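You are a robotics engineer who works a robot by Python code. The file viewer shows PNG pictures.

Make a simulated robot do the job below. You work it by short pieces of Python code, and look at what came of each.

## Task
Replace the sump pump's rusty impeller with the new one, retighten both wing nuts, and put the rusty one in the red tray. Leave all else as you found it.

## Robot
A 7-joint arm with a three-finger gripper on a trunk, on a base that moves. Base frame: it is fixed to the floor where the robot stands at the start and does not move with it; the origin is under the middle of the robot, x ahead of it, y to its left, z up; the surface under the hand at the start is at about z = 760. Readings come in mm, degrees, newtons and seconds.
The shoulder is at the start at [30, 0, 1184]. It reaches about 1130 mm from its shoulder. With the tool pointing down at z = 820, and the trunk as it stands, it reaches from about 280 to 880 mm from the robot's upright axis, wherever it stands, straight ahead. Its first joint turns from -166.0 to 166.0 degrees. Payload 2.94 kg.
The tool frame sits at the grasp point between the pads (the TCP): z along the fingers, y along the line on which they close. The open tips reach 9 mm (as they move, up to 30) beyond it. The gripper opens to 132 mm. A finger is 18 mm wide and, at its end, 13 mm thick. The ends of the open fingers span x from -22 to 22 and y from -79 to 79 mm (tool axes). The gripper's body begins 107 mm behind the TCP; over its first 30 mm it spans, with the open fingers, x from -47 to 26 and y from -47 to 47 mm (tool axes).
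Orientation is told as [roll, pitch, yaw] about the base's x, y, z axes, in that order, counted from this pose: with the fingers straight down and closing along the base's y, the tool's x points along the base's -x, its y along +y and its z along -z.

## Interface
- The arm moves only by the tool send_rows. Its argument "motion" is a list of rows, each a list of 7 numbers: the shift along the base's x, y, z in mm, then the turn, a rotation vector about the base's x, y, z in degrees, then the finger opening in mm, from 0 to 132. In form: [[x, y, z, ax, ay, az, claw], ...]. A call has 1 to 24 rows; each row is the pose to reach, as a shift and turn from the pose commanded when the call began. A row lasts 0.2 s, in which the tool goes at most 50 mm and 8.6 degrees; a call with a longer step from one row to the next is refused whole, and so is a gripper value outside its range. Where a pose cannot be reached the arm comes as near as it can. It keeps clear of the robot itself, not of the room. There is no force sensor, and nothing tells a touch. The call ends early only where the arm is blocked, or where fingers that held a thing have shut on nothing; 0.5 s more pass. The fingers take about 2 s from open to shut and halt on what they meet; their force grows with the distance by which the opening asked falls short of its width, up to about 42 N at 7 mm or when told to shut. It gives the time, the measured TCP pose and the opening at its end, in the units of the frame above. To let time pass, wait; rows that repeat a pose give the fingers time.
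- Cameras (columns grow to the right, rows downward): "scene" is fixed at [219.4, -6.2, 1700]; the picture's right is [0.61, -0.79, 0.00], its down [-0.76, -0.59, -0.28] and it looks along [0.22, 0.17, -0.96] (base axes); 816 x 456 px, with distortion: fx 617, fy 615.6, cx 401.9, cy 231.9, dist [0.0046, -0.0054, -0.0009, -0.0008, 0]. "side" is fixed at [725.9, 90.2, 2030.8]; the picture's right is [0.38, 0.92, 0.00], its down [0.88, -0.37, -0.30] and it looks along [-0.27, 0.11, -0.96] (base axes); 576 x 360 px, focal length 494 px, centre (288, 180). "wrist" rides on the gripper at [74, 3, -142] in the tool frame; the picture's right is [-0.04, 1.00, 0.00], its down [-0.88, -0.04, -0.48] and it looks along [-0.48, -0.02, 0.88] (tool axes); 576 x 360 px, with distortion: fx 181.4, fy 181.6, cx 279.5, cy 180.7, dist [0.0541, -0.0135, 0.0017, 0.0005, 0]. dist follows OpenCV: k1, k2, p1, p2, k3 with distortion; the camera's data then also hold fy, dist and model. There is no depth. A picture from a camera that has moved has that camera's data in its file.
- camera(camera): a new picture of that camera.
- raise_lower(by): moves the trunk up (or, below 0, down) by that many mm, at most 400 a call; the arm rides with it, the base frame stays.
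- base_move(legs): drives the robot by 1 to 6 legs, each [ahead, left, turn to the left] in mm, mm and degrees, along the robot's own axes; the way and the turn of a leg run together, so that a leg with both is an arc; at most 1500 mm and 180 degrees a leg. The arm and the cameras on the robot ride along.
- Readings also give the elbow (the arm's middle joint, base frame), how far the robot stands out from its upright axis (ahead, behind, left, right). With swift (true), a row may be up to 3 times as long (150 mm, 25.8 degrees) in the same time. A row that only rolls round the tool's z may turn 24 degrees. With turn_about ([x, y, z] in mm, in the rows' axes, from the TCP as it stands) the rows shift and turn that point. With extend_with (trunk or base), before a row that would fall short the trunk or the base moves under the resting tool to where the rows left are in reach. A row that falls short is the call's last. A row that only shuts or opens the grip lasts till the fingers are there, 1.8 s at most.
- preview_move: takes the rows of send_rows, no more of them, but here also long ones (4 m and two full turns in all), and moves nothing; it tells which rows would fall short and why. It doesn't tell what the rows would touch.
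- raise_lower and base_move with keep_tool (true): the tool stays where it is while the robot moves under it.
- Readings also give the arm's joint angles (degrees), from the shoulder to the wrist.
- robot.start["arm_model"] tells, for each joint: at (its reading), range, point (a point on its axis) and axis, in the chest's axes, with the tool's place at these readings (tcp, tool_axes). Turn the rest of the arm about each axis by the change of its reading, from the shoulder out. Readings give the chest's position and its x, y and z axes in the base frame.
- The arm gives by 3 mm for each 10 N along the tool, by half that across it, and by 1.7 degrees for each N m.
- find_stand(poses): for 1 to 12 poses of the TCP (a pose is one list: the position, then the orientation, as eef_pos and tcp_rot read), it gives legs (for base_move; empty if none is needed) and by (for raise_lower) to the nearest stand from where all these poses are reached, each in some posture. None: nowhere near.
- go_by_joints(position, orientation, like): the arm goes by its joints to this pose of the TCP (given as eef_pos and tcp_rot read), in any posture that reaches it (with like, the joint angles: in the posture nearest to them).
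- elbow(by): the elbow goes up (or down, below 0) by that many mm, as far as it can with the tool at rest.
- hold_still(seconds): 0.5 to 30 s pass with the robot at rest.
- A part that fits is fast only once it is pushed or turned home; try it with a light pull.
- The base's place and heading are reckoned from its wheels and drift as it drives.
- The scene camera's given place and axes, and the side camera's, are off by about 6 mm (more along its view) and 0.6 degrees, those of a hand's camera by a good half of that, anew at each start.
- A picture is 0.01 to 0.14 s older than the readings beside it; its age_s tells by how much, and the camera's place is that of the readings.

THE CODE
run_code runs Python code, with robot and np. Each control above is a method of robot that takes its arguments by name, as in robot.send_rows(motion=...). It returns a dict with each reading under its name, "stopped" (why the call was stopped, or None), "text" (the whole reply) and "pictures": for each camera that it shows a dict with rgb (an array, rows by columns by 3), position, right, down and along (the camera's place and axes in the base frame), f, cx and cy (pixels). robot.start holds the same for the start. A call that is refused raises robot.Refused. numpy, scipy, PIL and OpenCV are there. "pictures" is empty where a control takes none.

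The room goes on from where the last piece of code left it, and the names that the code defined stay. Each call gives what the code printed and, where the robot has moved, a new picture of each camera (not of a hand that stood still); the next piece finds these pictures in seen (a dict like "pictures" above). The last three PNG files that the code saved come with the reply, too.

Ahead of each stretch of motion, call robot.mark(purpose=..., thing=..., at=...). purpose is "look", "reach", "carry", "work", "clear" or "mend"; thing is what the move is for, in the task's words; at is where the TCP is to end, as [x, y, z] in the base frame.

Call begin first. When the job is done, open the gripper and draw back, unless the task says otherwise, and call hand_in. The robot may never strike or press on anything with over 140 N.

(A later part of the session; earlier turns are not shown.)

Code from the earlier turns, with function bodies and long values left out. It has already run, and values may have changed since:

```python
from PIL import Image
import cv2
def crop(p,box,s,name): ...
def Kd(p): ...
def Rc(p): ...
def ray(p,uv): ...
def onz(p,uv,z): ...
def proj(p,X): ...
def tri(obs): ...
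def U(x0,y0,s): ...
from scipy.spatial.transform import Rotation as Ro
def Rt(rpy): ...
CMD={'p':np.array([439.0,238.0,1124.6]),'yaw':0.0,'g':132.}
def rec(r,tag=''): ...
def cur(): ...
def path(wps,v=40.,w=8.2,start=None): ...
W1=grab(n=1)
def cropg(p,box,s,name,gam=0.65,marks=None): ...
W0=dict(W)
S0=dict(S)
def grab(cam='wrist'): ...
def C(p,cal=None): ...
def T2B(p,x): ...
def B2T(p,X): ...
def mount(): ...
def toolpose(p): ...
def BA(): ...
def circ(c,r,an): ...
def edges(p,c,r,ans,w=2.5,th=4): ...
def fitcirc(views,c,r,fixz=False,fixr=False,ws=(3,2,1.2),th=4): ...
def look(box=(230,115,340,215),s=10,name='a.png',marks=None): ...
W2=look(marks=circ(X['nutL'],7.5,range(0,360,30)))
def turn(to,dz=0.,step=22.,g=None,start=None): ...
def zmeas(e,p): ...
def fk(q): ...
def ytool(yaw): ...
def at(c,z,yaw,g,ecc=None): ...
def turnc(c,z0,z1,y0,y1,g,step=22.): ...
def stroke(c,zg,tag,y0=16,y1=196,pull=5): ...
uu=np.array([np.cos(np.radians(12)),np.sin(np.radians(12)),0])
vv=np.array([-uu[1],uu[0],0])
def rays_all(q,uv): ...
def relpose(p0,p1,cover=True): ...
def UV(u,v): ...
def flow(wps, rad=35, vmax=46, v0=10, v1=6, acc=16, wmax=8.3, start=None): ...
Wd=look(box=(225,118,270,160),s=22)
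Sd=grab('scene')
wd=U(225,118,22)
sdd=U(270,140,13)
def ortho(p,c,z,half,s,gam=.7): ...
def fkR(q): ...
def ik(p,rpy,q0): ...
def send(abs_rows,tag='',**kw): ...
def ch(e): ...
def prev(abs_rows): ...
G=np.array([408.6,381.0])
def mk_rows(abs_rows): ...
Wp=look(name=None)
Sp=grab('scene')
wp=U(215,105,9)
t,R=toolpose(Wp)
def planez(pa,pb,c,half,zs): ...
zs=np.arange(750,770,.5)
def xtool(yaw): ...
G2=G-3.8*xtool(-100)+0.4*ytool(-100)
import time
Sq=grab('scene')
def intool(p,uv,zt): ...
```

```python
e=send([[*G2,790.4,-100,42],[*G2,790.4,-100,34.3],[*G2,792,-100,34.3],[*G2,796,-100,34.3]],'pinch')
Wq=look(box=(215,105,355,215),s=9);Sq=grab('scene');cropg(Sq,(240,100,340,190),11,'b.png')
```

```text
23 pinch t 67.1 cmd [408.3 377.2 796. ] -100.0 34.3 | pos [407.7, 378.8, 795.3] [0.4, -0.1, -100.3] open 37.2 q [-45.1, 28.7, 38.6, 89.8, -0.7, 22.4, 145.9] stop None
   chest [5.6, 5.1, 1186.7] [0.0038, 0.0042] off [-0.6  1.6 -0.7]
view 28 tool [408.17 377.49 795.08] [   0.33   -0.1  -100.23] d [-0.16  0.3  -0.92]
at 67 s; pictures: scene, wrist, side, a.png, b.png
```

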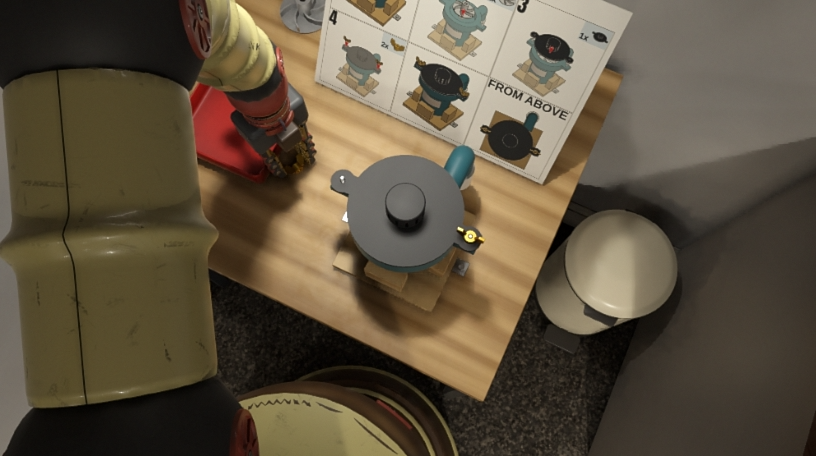

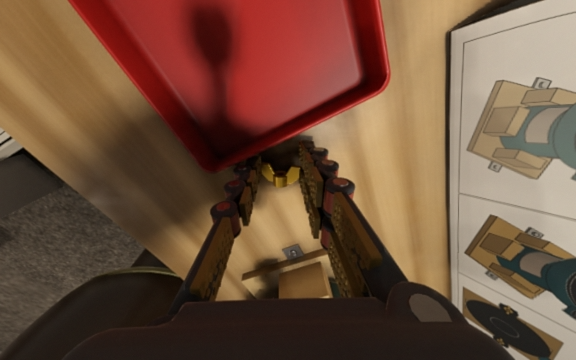

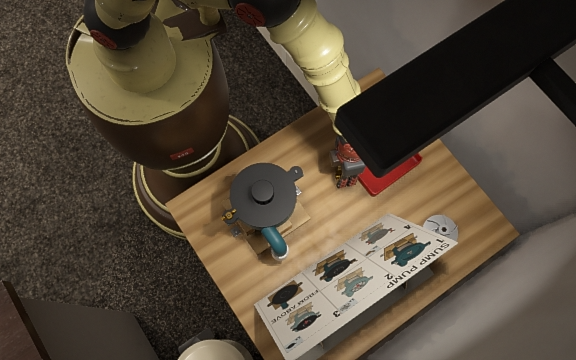

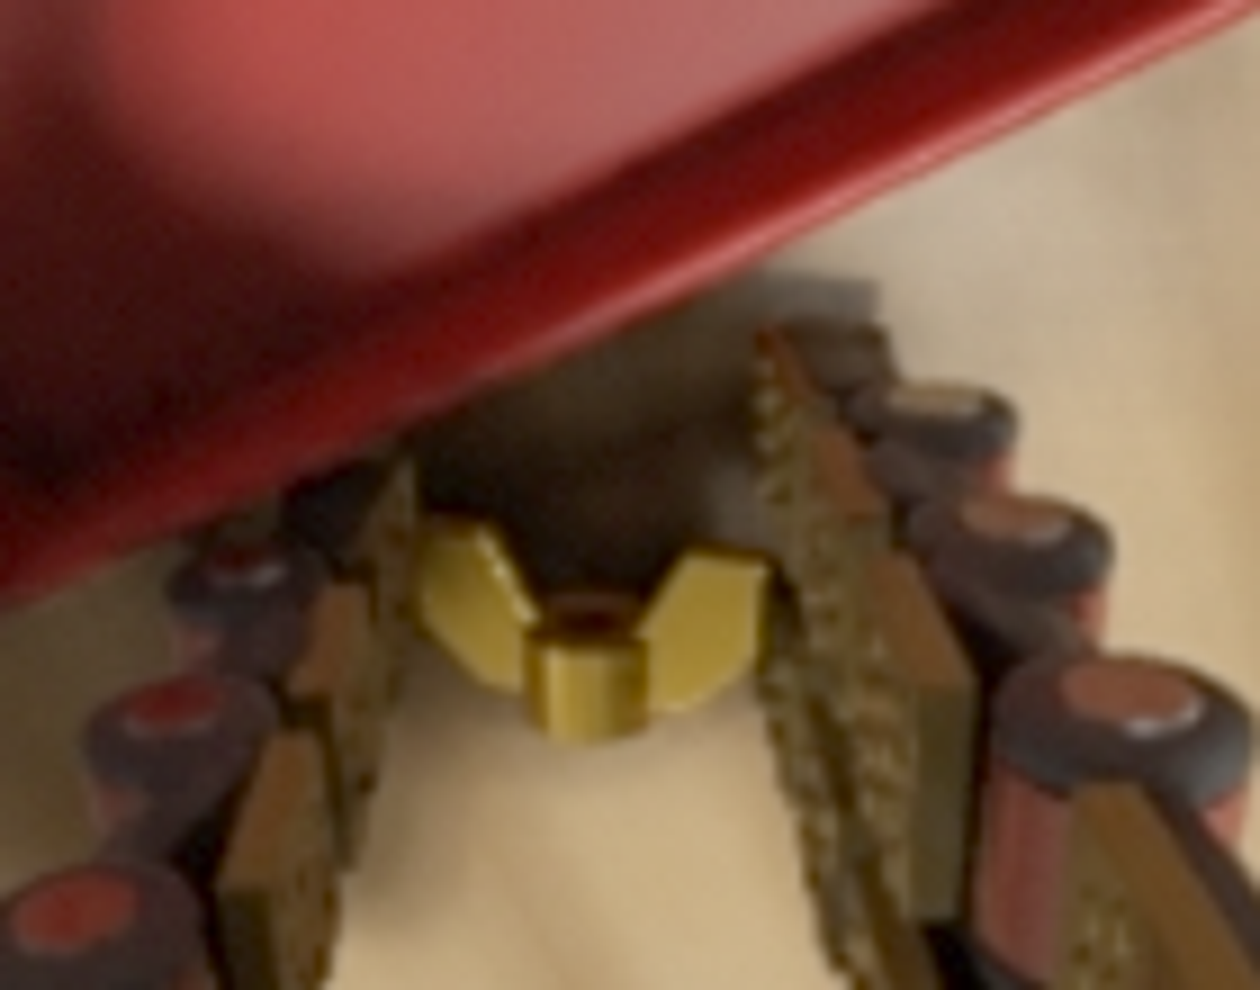

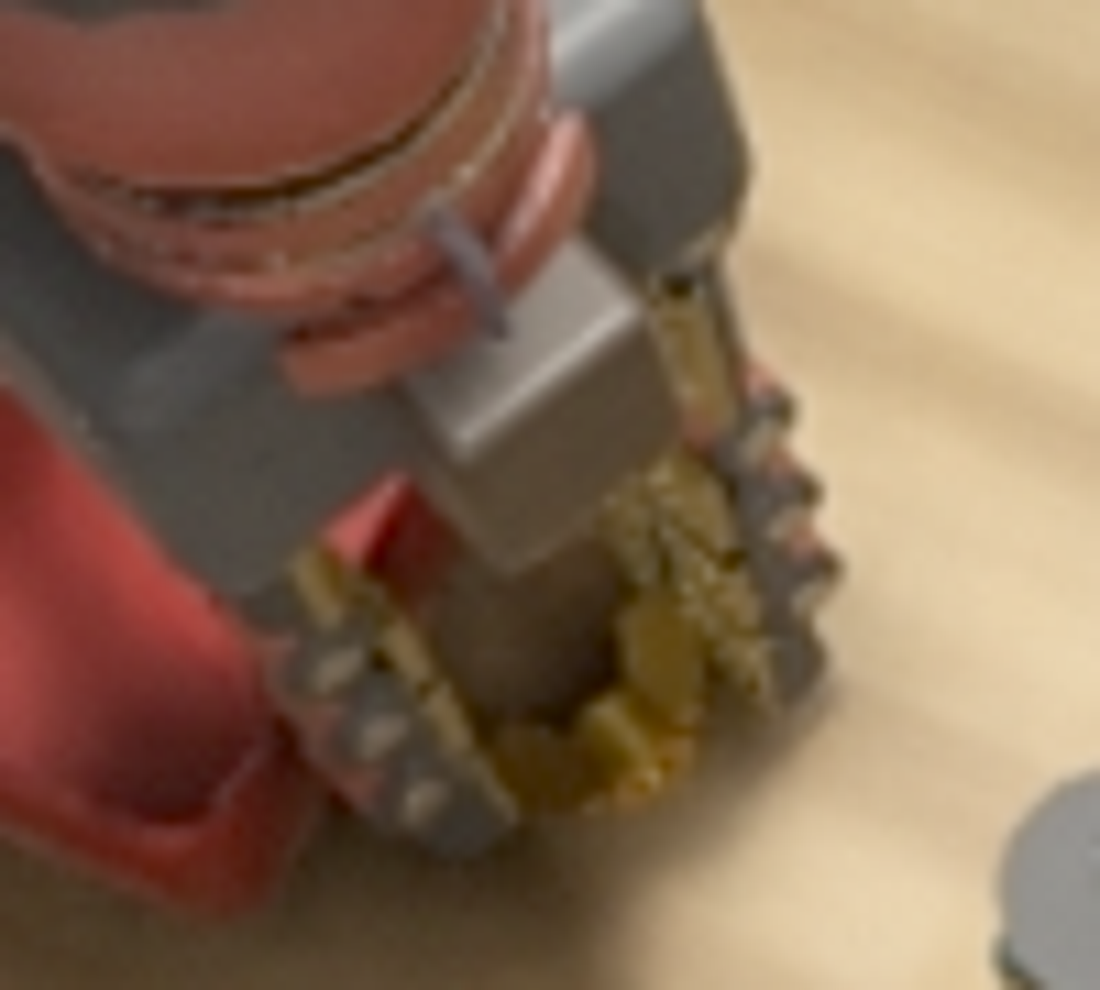

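```python
def cur6(): return np.r_[cur(),CMD['pitch']]
def flow(wps,rad=35,vmax=46,v0=10,v1=6,acc=16,wmax=8.3,start=None):
    f6=lambda w:np.r_[np.array(w,float),0][:6]
    Q=[cur6() if start is None else f6(start)]+[f6(w) for w in wps];pts_=[Q[0]]
    L=lambda d:max(np.linalg.norm(d[:3]),1e-6)
    rads=rad if hasattr(rad,'__len__') else [rad]*len(Q)
    for i in range(1,len(Q)-1):
        d0,d1=Q[i]-Q[i-1],Q[i+1]-Q[i];r=rads[i-1]
        A=Q[i]-d0*min(.5,r/L(d0));B=Q[i]+d1*min(.5,r/L(d1));s0=pts_[-1]
        pts_+=[s0+(A-s0)*t for t in np.linspace(0,1,100)[1:]]
        pts_+=[(1-t)**2*A+2*t*(1-t)*Q[i]+t*t*B for t in np.linspace(0,1,50)[1:]]
    s0=pts_[-1];pts_+=[s0+(Q[-1]-s0)*t for t in np.linspace(0,1,100)[1:]]
    Pp=np.array(pts_);d=np.diff(Pp,axis=0);ds=np.linalg.norm(d[:,:3],axis=1);s=np.cumsum(ds)-ds/2
    v=np.minimum(vmax,np.minimum(np.sqrt(v0**2+2*acc*np.maximum(0,s-v0)),np.sqrt(v1**2+2*acc*np.maximum(0,ds.sum()-s-v1))))
    t=np.r_[0,np.cumsum(np.maximum(ds/v,np.hypot(d[:,3],d[:,5])/wmax)+1e-9)];n=int(np.ceil(t[-1]))
    return [np.array([np.interp(t[-1]*(i+1)/n,t,Pp[:,k]) for k in range(6)]).round(3) for i in range(n)]
g=34.3
rows=flow([[*UV(474,280),824,-100,g],[*UV(354,300),824,-78,g],[*UV(354,450),815,-78,g,70],[*UV(354,450),795,-78,g,70]],rad=[14,35,10],vmax=28,v0=6,v1=4,acc=8,wmax=7.5)
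print(len(rows));prev(rows)
robot.mark(purpose='mend',thing='left wing nut',at=[*UV(354,450),792])
e=send(rows,'tilt nut')
Wq=look(box=(215,105,355,215),s=9);print(e['r']['elbow'])
```

```text
19
every row is in reach
24 tilt nut t 71.4 cmd [252.7 513.8 795. ] -78.0 34.3 | pos [252.1, 515.5, 794.3] [-0.4, 69.7, -78.4] open 37.2 q [-44.2, 20.1, 87.0, 64.4, 119.3, 65.7, 7.7] stop None
   chest [3.6, 4.9, 1186.5] [0.0031, 0.0039] off [-0.6  1.7 -0.7]
view 29 tool [252.14 513.23 793.42] [ -0.67  69.79 -78.59] d [-0.56 -0.54 -1.58]
[230.0, 191.9, 1287.8]
at 71 s; pictures: scene, wrist, side, a.png
```

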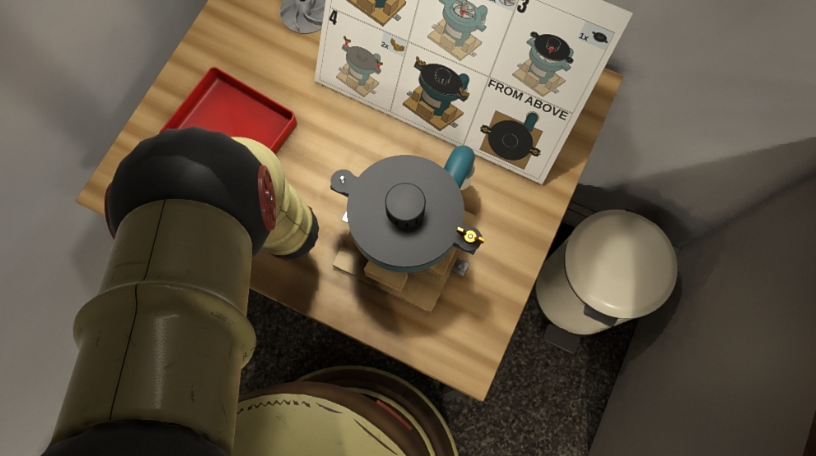

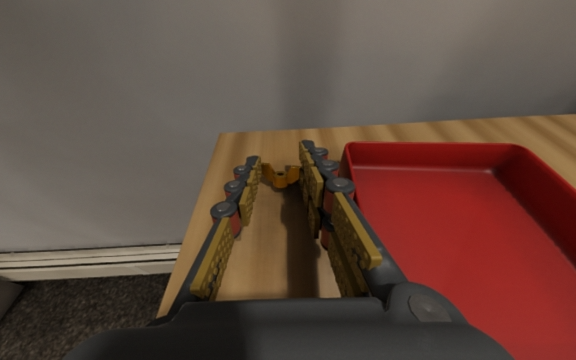

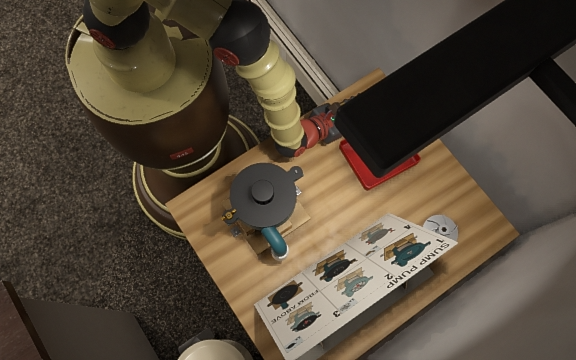

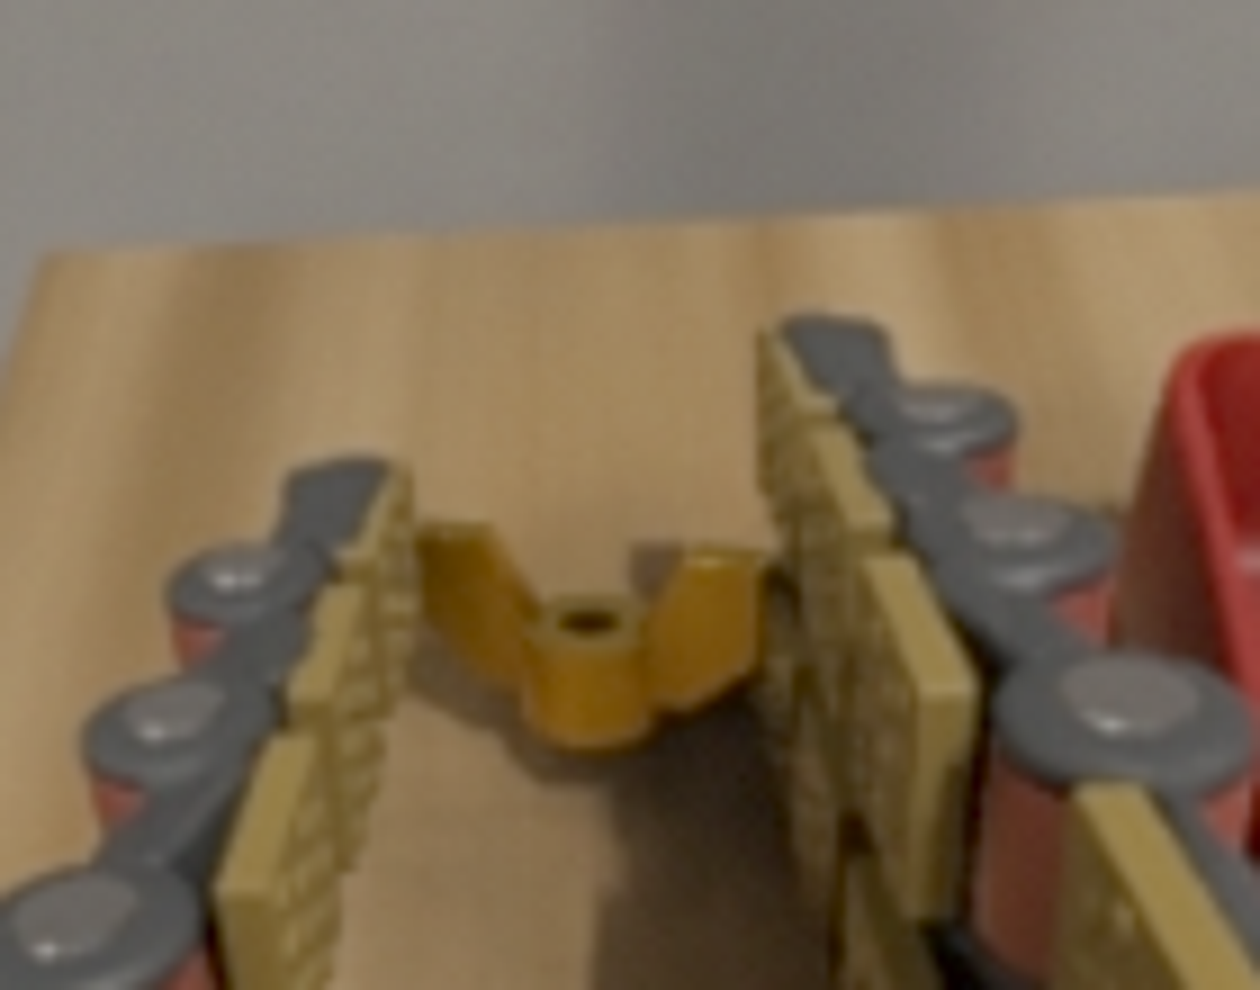

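```python
St=grab('scene');Dt=grab('side')
Image.fromarray(np.vstack([np.hstack([ortho(p,(380,490),785,160,2) for p in (Sd,St)]),np.hstack([ortho(p,(380,490),785,160,2) for p in (W0,Dt)])])).save('a.png')
for n,p,uvs in [('before',W0,[(346,68),(436,36),(429,111),(352,132)]),('now',St,[(213,66),(296,110),(160,130)]),('nowW',Wq,[(346,142),(521,144),(350,178)])]:
    for uv in uvs:
        Y=onz(C(p),uv,785);print(n,round(Y@uu),round(Y@vv))
print(tri([(C(St),(213,68)),(C(Wq),(518,145))]))
cropg(Dt,(280,90,430,200),8,'b.png')
```

```text
before 428 304
before 421 479
before 569 486
before 572 309
now 567 478
now 556 315
now 429 495
nowW 423 502
nowW 574 486
nowW 414 453
(array([450.4, 582.3, 789.7]), [2.7, 2.7])
at 71 s; pictures: a.png, b.png
```

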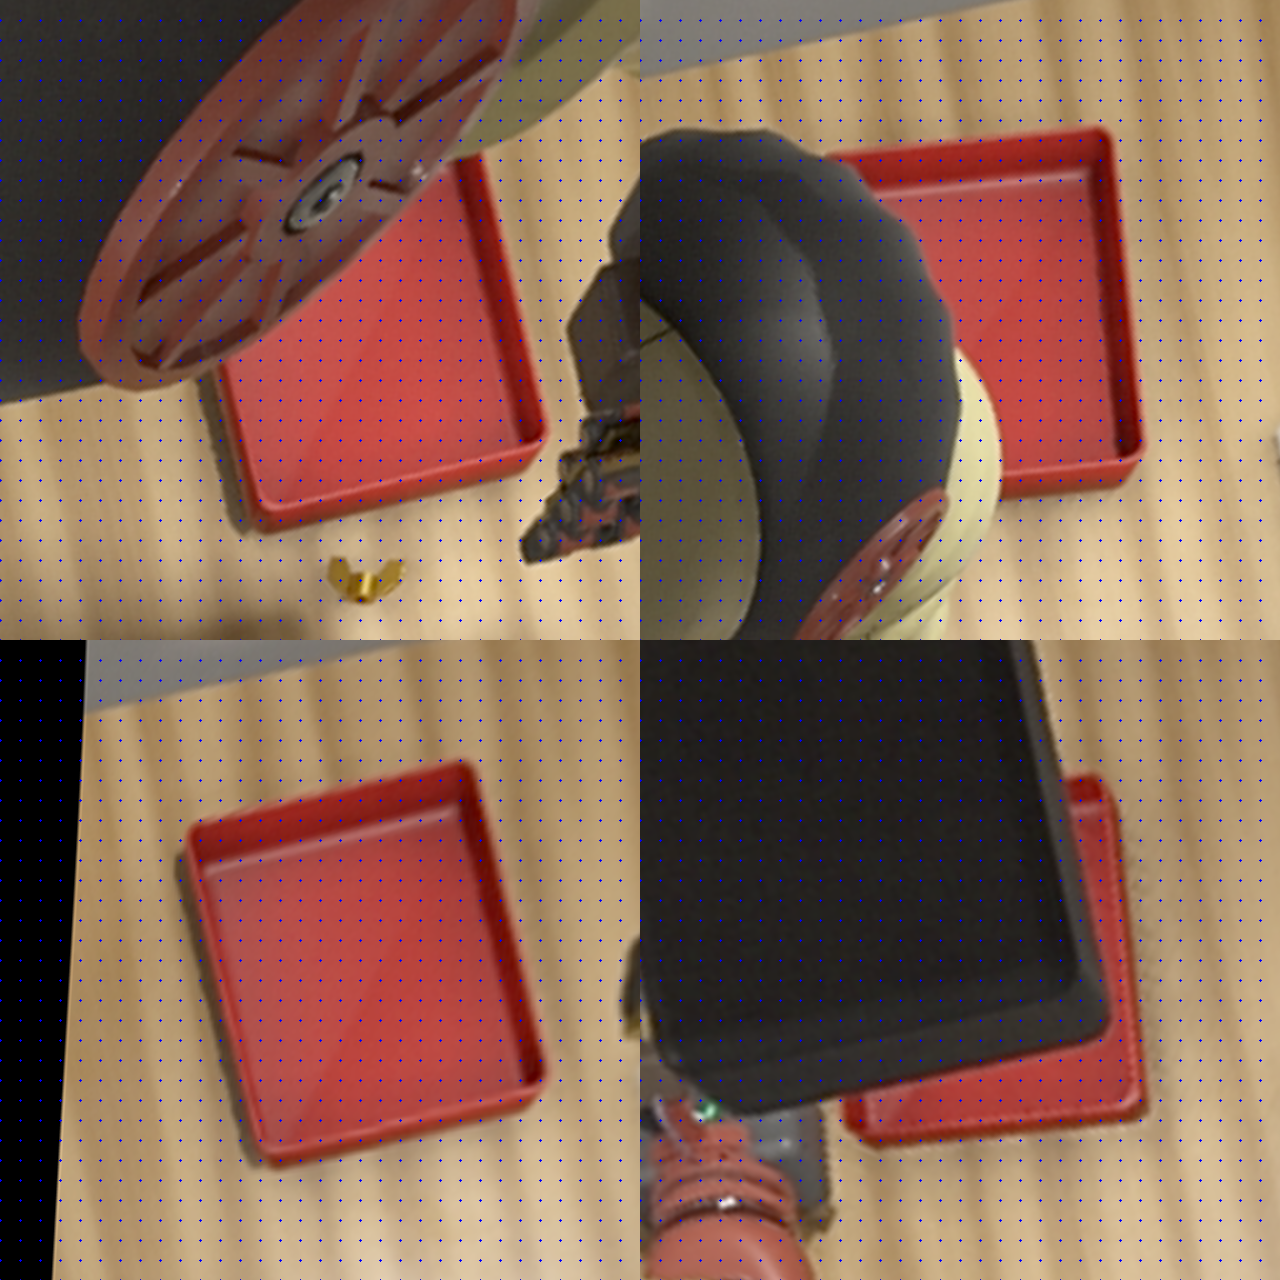

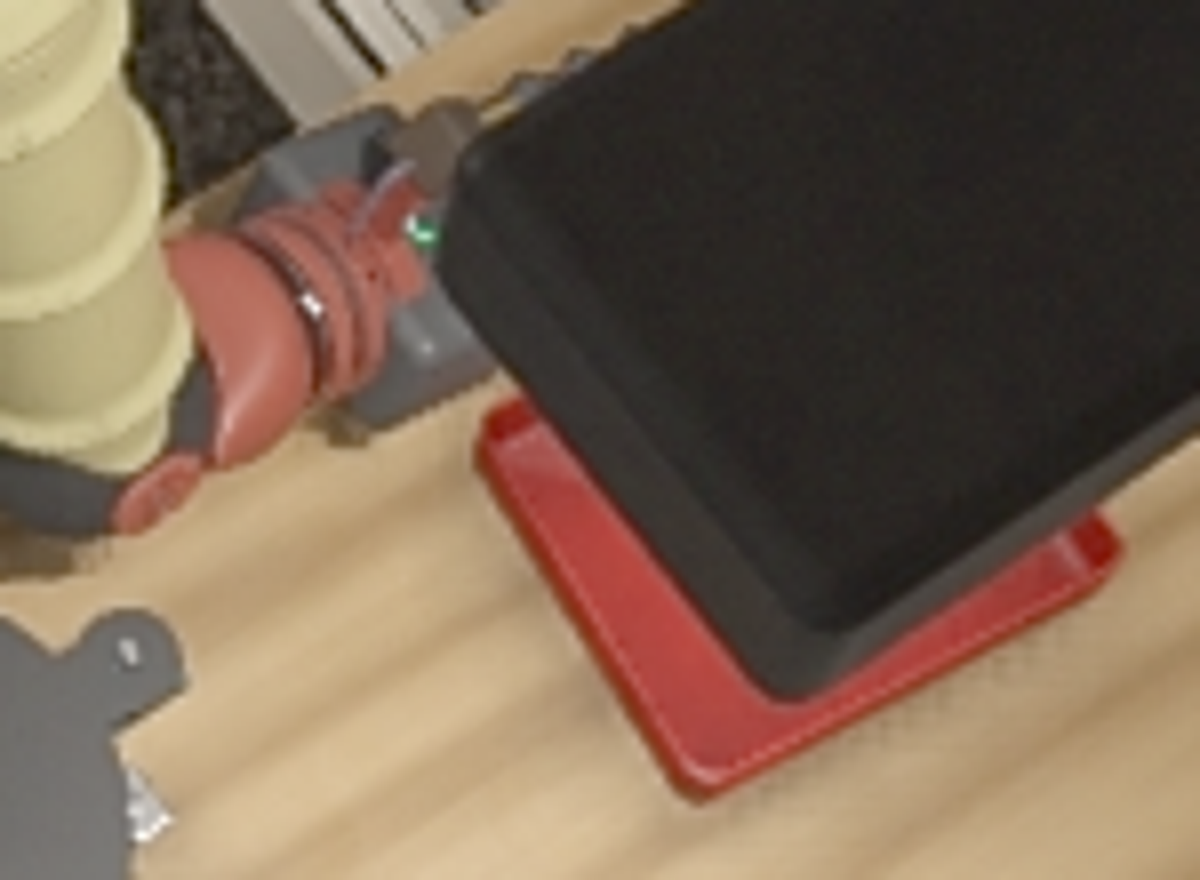

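```python
e=send([[*UV(354,450),791.8,-78,g,70],[*UV(354,450),791.8,-78,47,70]],'release nut')
time.sleep(.3)
Wq=look(box=(215,105,355,215),s=9)
```

```text
25 release nut t 72.3 cmd [252.7 513.8 791.8] -78.0 47.0 | pos [253.4, 514.2, 790.3] [-0.5, 69.7, -78.5] open 46.9 q [-44.1, 21.3, 86.0, 64.9, 119.4, 65.9, 7.2] stop None
   chest [3.6, 4.7, 1186.5] [0.003, 0.0037] off [ 0.7  0.4 -1.5]
view 30 tool [252.75 512.34 790.86] [ -0.8   69.82 -78.71] d [ 0.05 -1.43 -0.94]
at 72 s; pictures: scene, wrist, side, a.png
```

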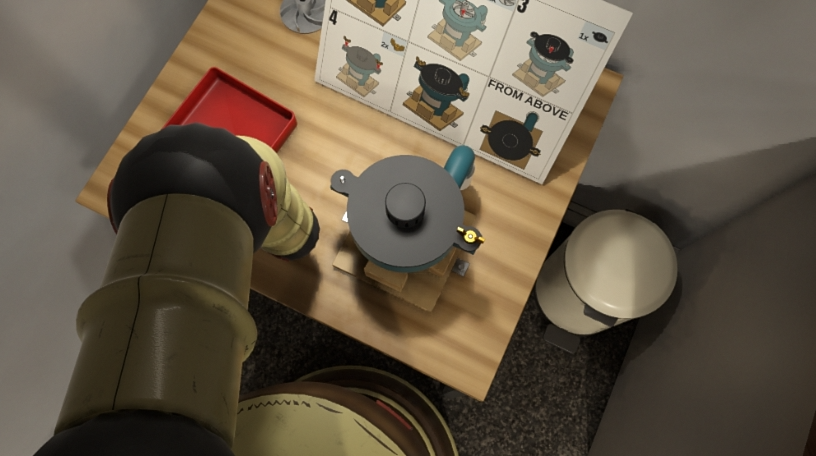

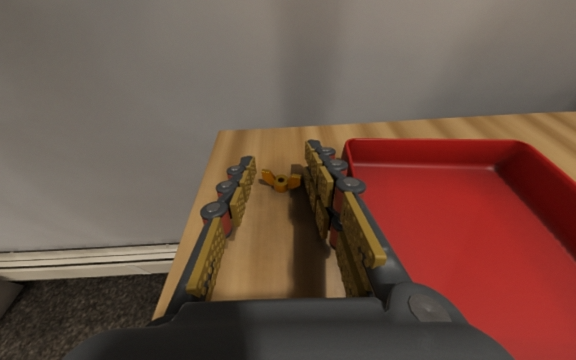

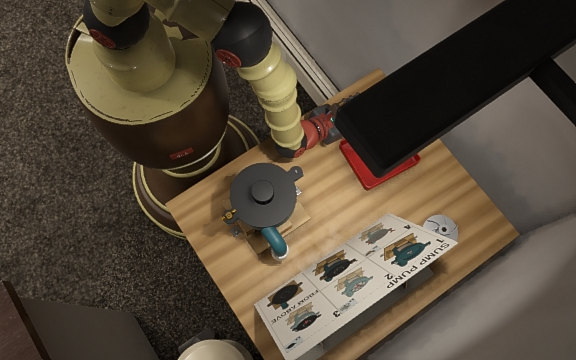

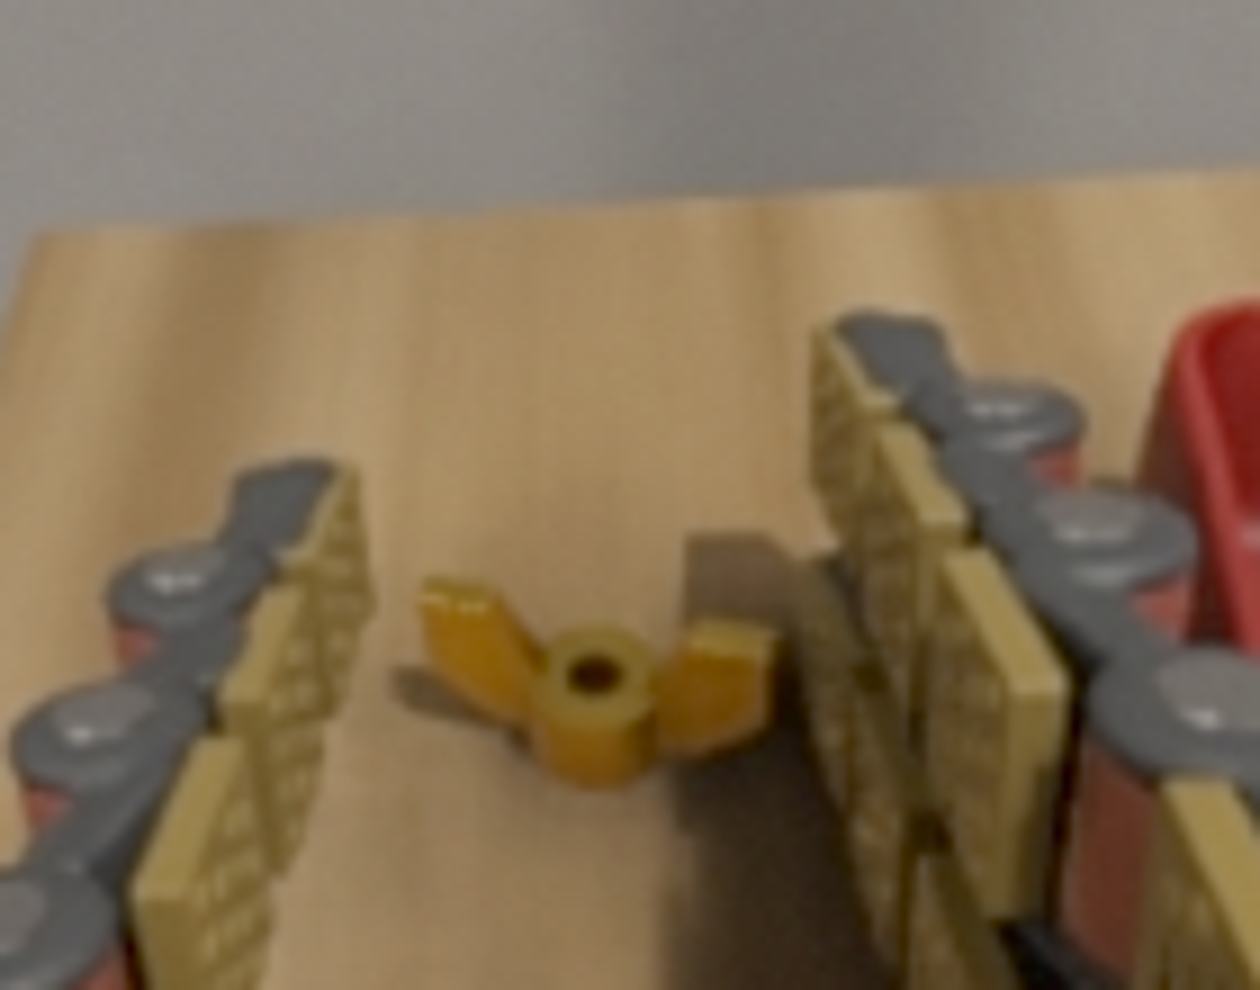

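```python
NLt=onz(C(Wq),wp(595,675),771);a_=onz(C(Wq),wp(425,588),781);b_=onz(C(Wq),wp(775,645),781)
angL=np.degrees(np.arctan2(*(b_-a_)[1::-1]));print(NLt,a_,b_,angL,np.linalg.norm(b_-a_))
rows=flow([[*UV(354,450),835,-78,47,70],[*NLt[:2],860,-70,40,15],[*NLt[:2],850,-45,36,0],[*at(NLt,0,angL,0)[:2],825,angL,30,0]],rad=[15,8,8],vmax=30,v0=8,v1=6,acc=10)
print(len(rows));prev(rows)
robot.mark(purpose='mend',thing='left wing nut',at=[*NLt[:2],791])
e=send(rows,'over standing L')
Wq=look(marks=circ(NLt,7.5,range(0,360,30)))
```

```text
[250.25956519 526.91604656 771.        ] [232.54756207 527.50623724 781.        ] [269.25913909 525.08078902 781.        ] -3.7799051479473222 36.79161162141883
18
every row is in reach
26 over standing L t 76.5 cmd [250.2 526.2 825. ] -3.8 30.0 | pos [250.8, 525.3, 823.9] [-0.1, 0.1, -3.7] open 29.2 q [-67.3, 40.3, 14.9, 99.6, -0.1, 24.9, 71.1] stop None
   chest [3.7, 6.0, 1187.4] [0.0025, 0.0055] off [ 0.6 -0.9 -1.1]
view 31 tool [251.17 526.13 824.15] [-0.08  0.   -3.84] d [ 0.96 -0.08 -0.85]
at 77 s; pictures: scene, wrist, side, a.png
```

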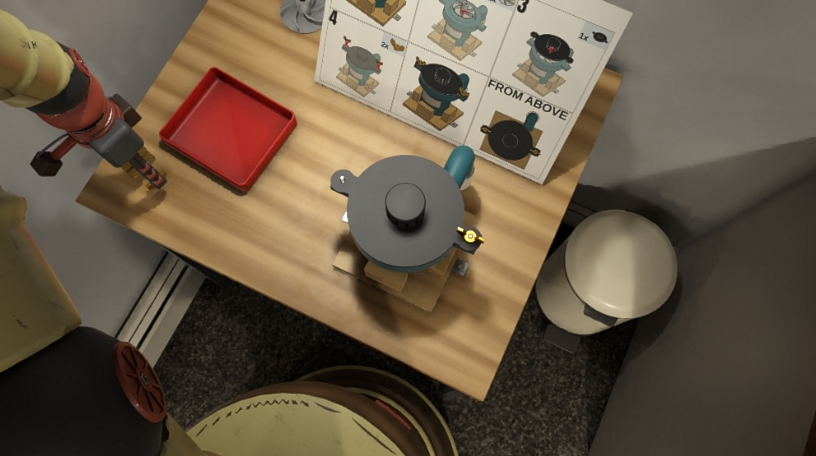

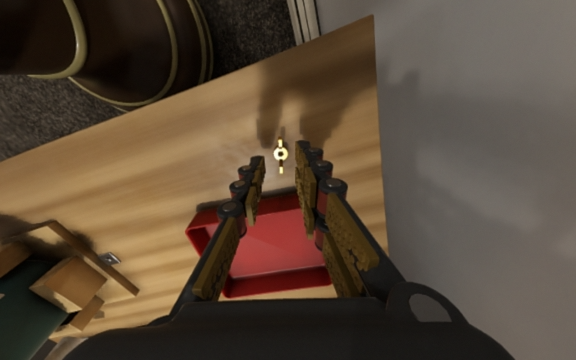

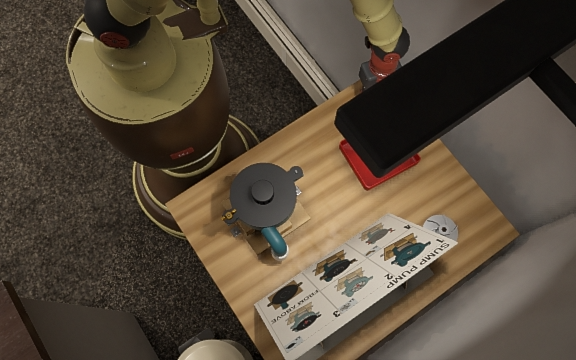

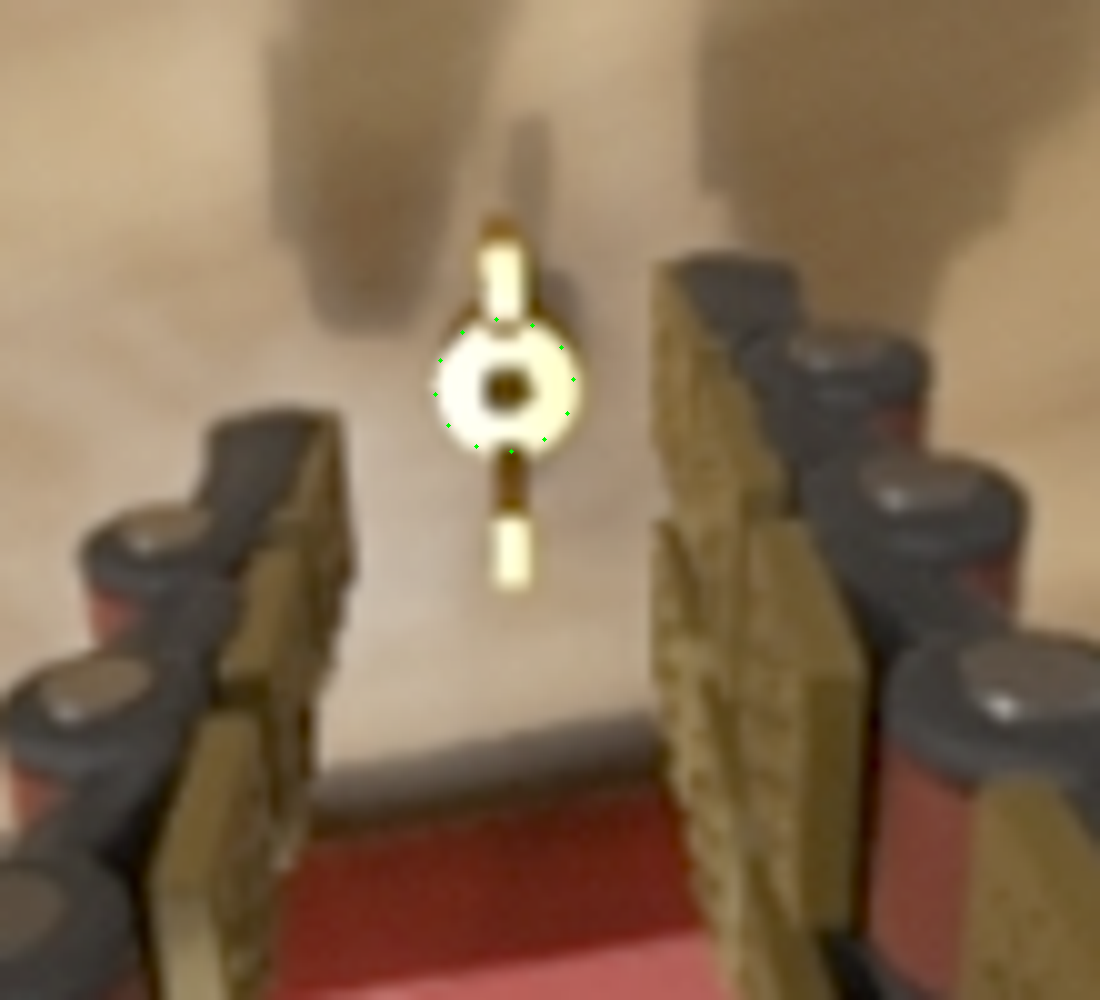

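```python
lk=U(230,115,10)
d=intool(Wq,lk(507,388),824-771);print(d)
PLc=CMD['p'][:2]+d[0]*xtool(angL)+(d[1]-0.7)*ytool(angL)
e=send([[*PLc,812,angL,28],[*PLc,800,angL,26],[*PLc,794.5,angL,26],[*PLc,792.3,angL,26],[*PLc,792.3,angL,12],[*PLc,795,angL,12],[*PLc,800,angL,12]],'test grip')
time.sleep(.5)
REF_hold=look()
```

```text
[ 0.85306856  1.11577254 53.        ]
27 test grip t 79.0 cmd [249.4 526.7 800. ] -3.8 12.0 | pos [249.9, 528.3, 800.7] [-0.2, 0.2, -3.7] open 13.4 q [-67.4, 42.5, 15.8, 98.2, 0.0, 23.4, 71.2] stop None
   chest [3.6, 5.9, 1187.5] [0.0024, 0.0055] off [0.5 1.6 0.7]
view 32 tool [248.17 527.88 799.33] [-0.27  0.13 -3.85] d [-1.22  1.19 -0.67]
at 79 s; pictures: scene, wrist, side, a.png
```

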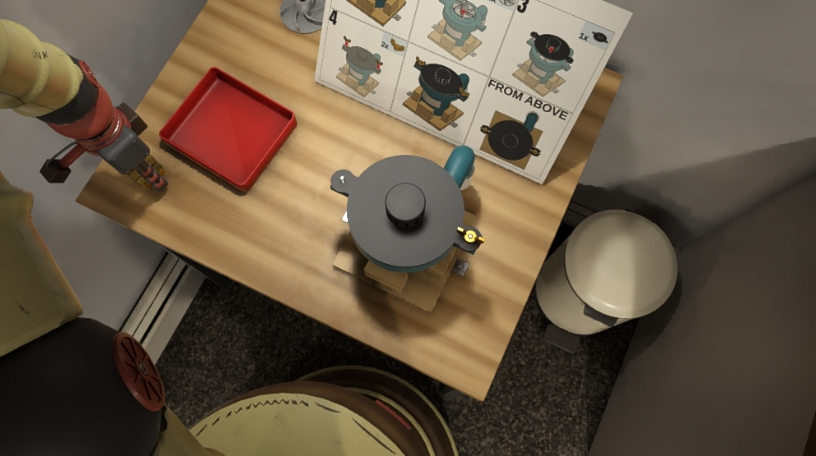

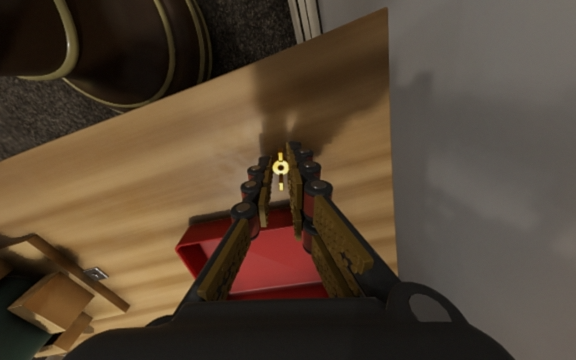

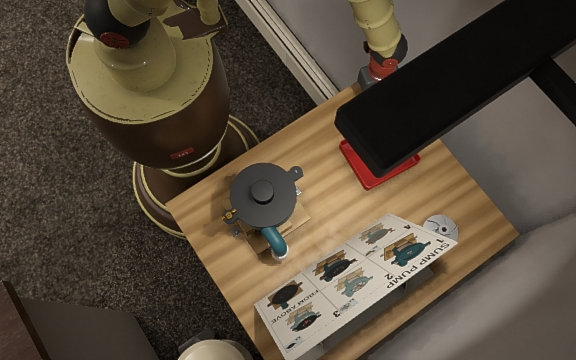

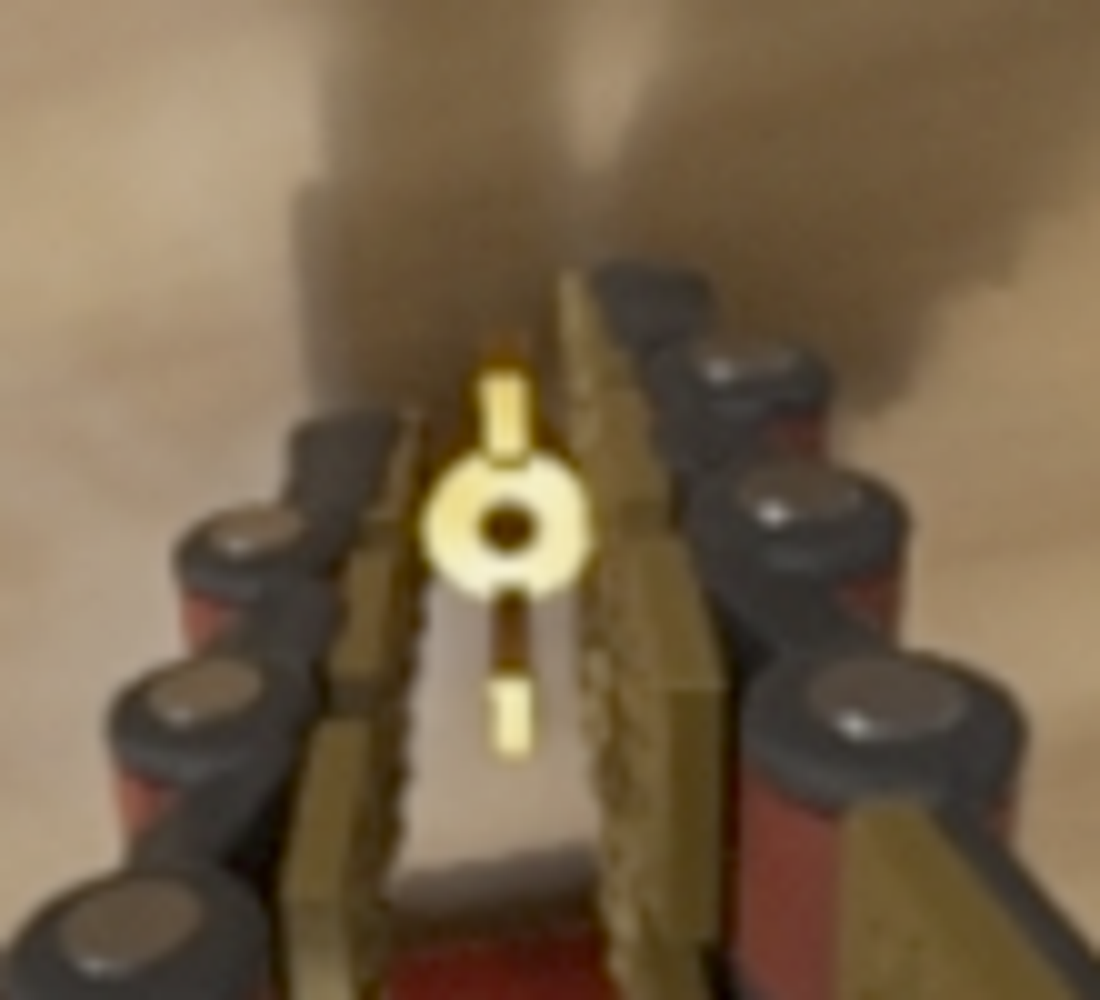

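```python
for uv in ((507,526),(507,504)): print([intool(REF_hold,lk(*uv),z).round(2) for z in (20,23)])
PL=UV(562,255)
rows=flow([[*PLc,845,angL,12],[*PL,845,12,12],[*PL,792.3,12,12]],rad=[14,14],vmax=40,v0=8,v1=4,acc=12)
robot.mark(purpose='carry',thing='left wing nut',at=[*PL,791])
e=send(rows,'set L');p=look()
```

```text
[array([-0.06,  0.87, 20.  ]), array([-1.45,  0.83, 23.  ])]
[array([ 2.15,  0.97, 20.  ]), array([ 0.8 ,  0.93, 23.  ])]
28 set L t 82.1 cmd [496.7 366.3 792.3] 12.0 12.0 | pos [499.0, 366.8, 792.8] [0.0, 0.2, 12.2] open 13.4 q [-38.1, 44.3, 16.9, 93.1, 0.3, 25.5, 25.6] stop None
   chest [6.4, 3.8, 1186.1] [0.0048, 0.0042] off [2.3 0.5 0.5]
view 33 tool [497.06 366.51 791.86] [-0.02  0.21 12.21] d [ 0.36  0.23 -0.44]
at 82 s; pictures: scene, wrist, side, a.png
```

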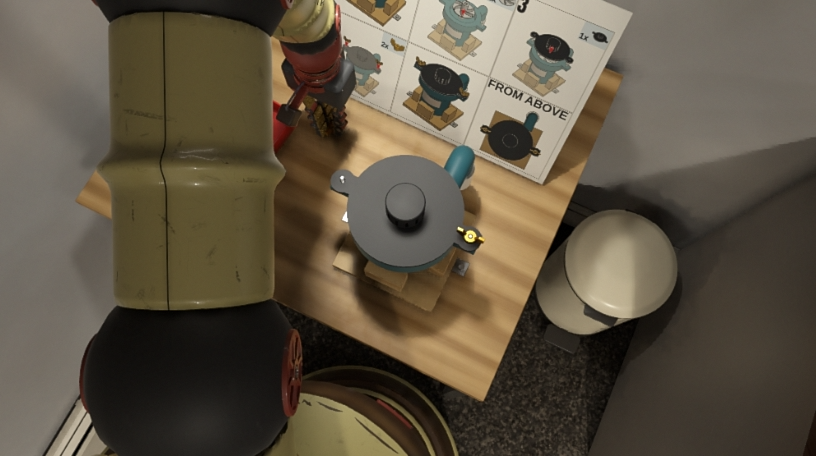

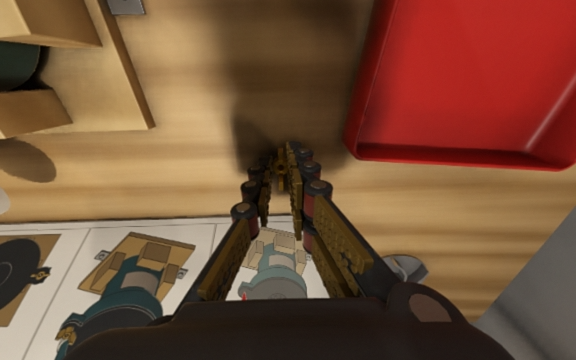

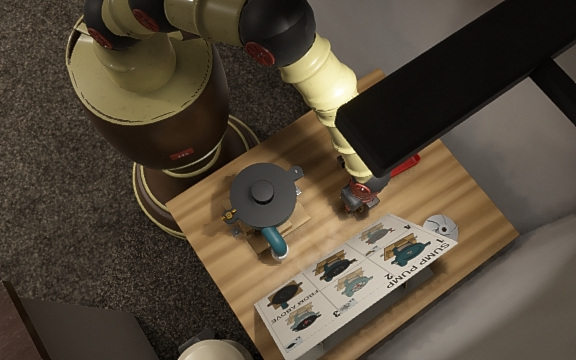

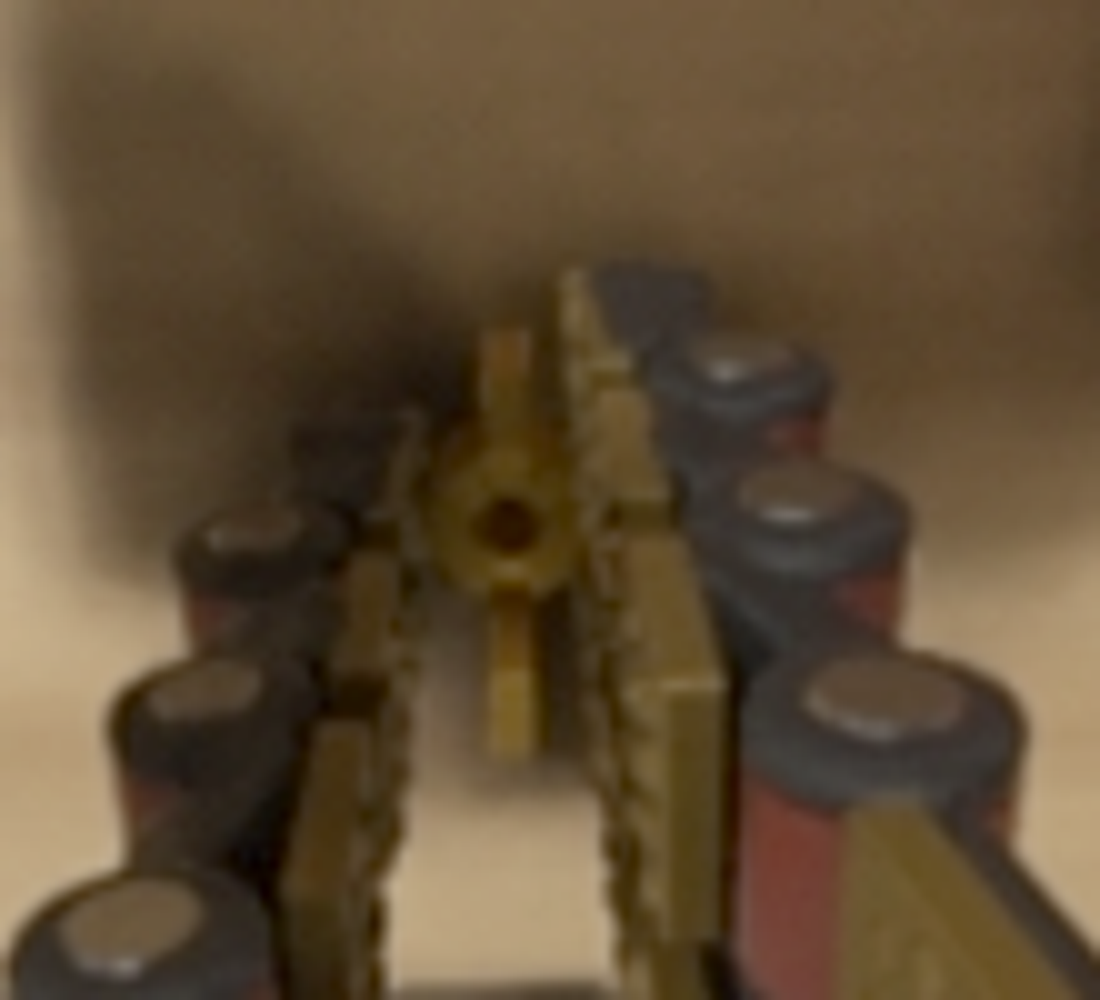

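```python
robot.mark(purpose='clear',thing='left wing nut',at=[*PL,830])
e=send([[*PL,791.4,12,12],[*PL,791.4,12,28]],'rel L');pL_table=look(name='b.png')
NR=np.array([436.7,61.8]);tR=at(NR,0,-78,0)[:2]
robot.mark(purpose='reach',thing='right wing nut',at=[*tR,956])
rows=flow([[*PL,1015,12,28],[*tR,1020,-74,30],[*tR,984,-78,30]],rad=[70,18],v0=12,v1=8)
for r_ in rows: print(r_.round(1))
e=send(rows,'over R');p=look(marks=circ([*NR,935],7.5,range(0,360,30)))
```

```text
29 rel L t 83.0 cmd [496.7 366.3 791.4] 12.0 28.0 | pos [497.9, 366.4, 792.4] [0.0, 0.2, 12.2] open 28.6 q [-38.0, 44.4, 16.9, 93.1, 0.2, 25.5, 25.6] stop None
   chest [6.3, 3.8, 1186.1] [0.0047, 0.0042] off [1.2 0.1 1. ]
view 34 tool [497.47 364.31 790.93] [-0.09  0.19 12.21] d [ 0.77 -1.97 -0.47]
[496.7 366.3 802.8  12.   28.    0. ]
[496.7 366.3 820.9  12.   28.    0. ]
[496.7 366.3 853.4  12.   28.    0. ]
[496.7 366.3 896.7  12.   28.    0. ]
[496.7 366.3 940.6  12.   28.    0. ]
[495.2 358.9 983.4   9.9  28.    0. ]
[ 490.   332.4 1009.3    2.4   28.2    0. ]
[ 484.4  304.4 1015.8   -5.5   28.4    0. ]
[ 478.8  276.4 1016.5  -13.4   28.6    0. ]
[ 473.2  248.3 1016.9  -21.3   28.8    0. ]
[ 467.6  220.3 1017.4  -29.2   29.     0. ]
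[ 462.   192.3 1017.9  -37.1   29.1    0. ]
[ 456.4  164.2 1018.3  -45.    29.3    0. ]
[ 450.9  136.2 1018.8  -53.    29.5    0. ]
[ 445.3  108.2 1019.2  -60.9   29.7    0. ]
[ 439.7   80.1 1019.7  -68.8   29.9    0. ]
[ 436.1   61.9 1005.8  -75.5   30.     0. ]
[436.   61.7 991.6 -77.2  30.    0. ]
[436.   61.7 984.  -78.   30.    0. ]
30 over R t 87.3 cmd [436.   61.7 984. ] -78.0 30.0 | pos [435.7, 61.6, 984.1] [0.0, 0.1, -78.1] open 28.6 q [-8.5, 6.9, 19.8, 123.4, 0.1, 29.8, 86.6] stop None
   chest [4.3, 1.7, 1186.6] [0.0034, 0.0014] off [-0.3 -0.1  0.1]
view 35 tool [435.88  60.87 983.66] [ -0.06   0.01 -78.17] d [-0.13 -0.79 -0.34]
at 87 s; pictures: scene, wrist, side, b.png, a.png
```

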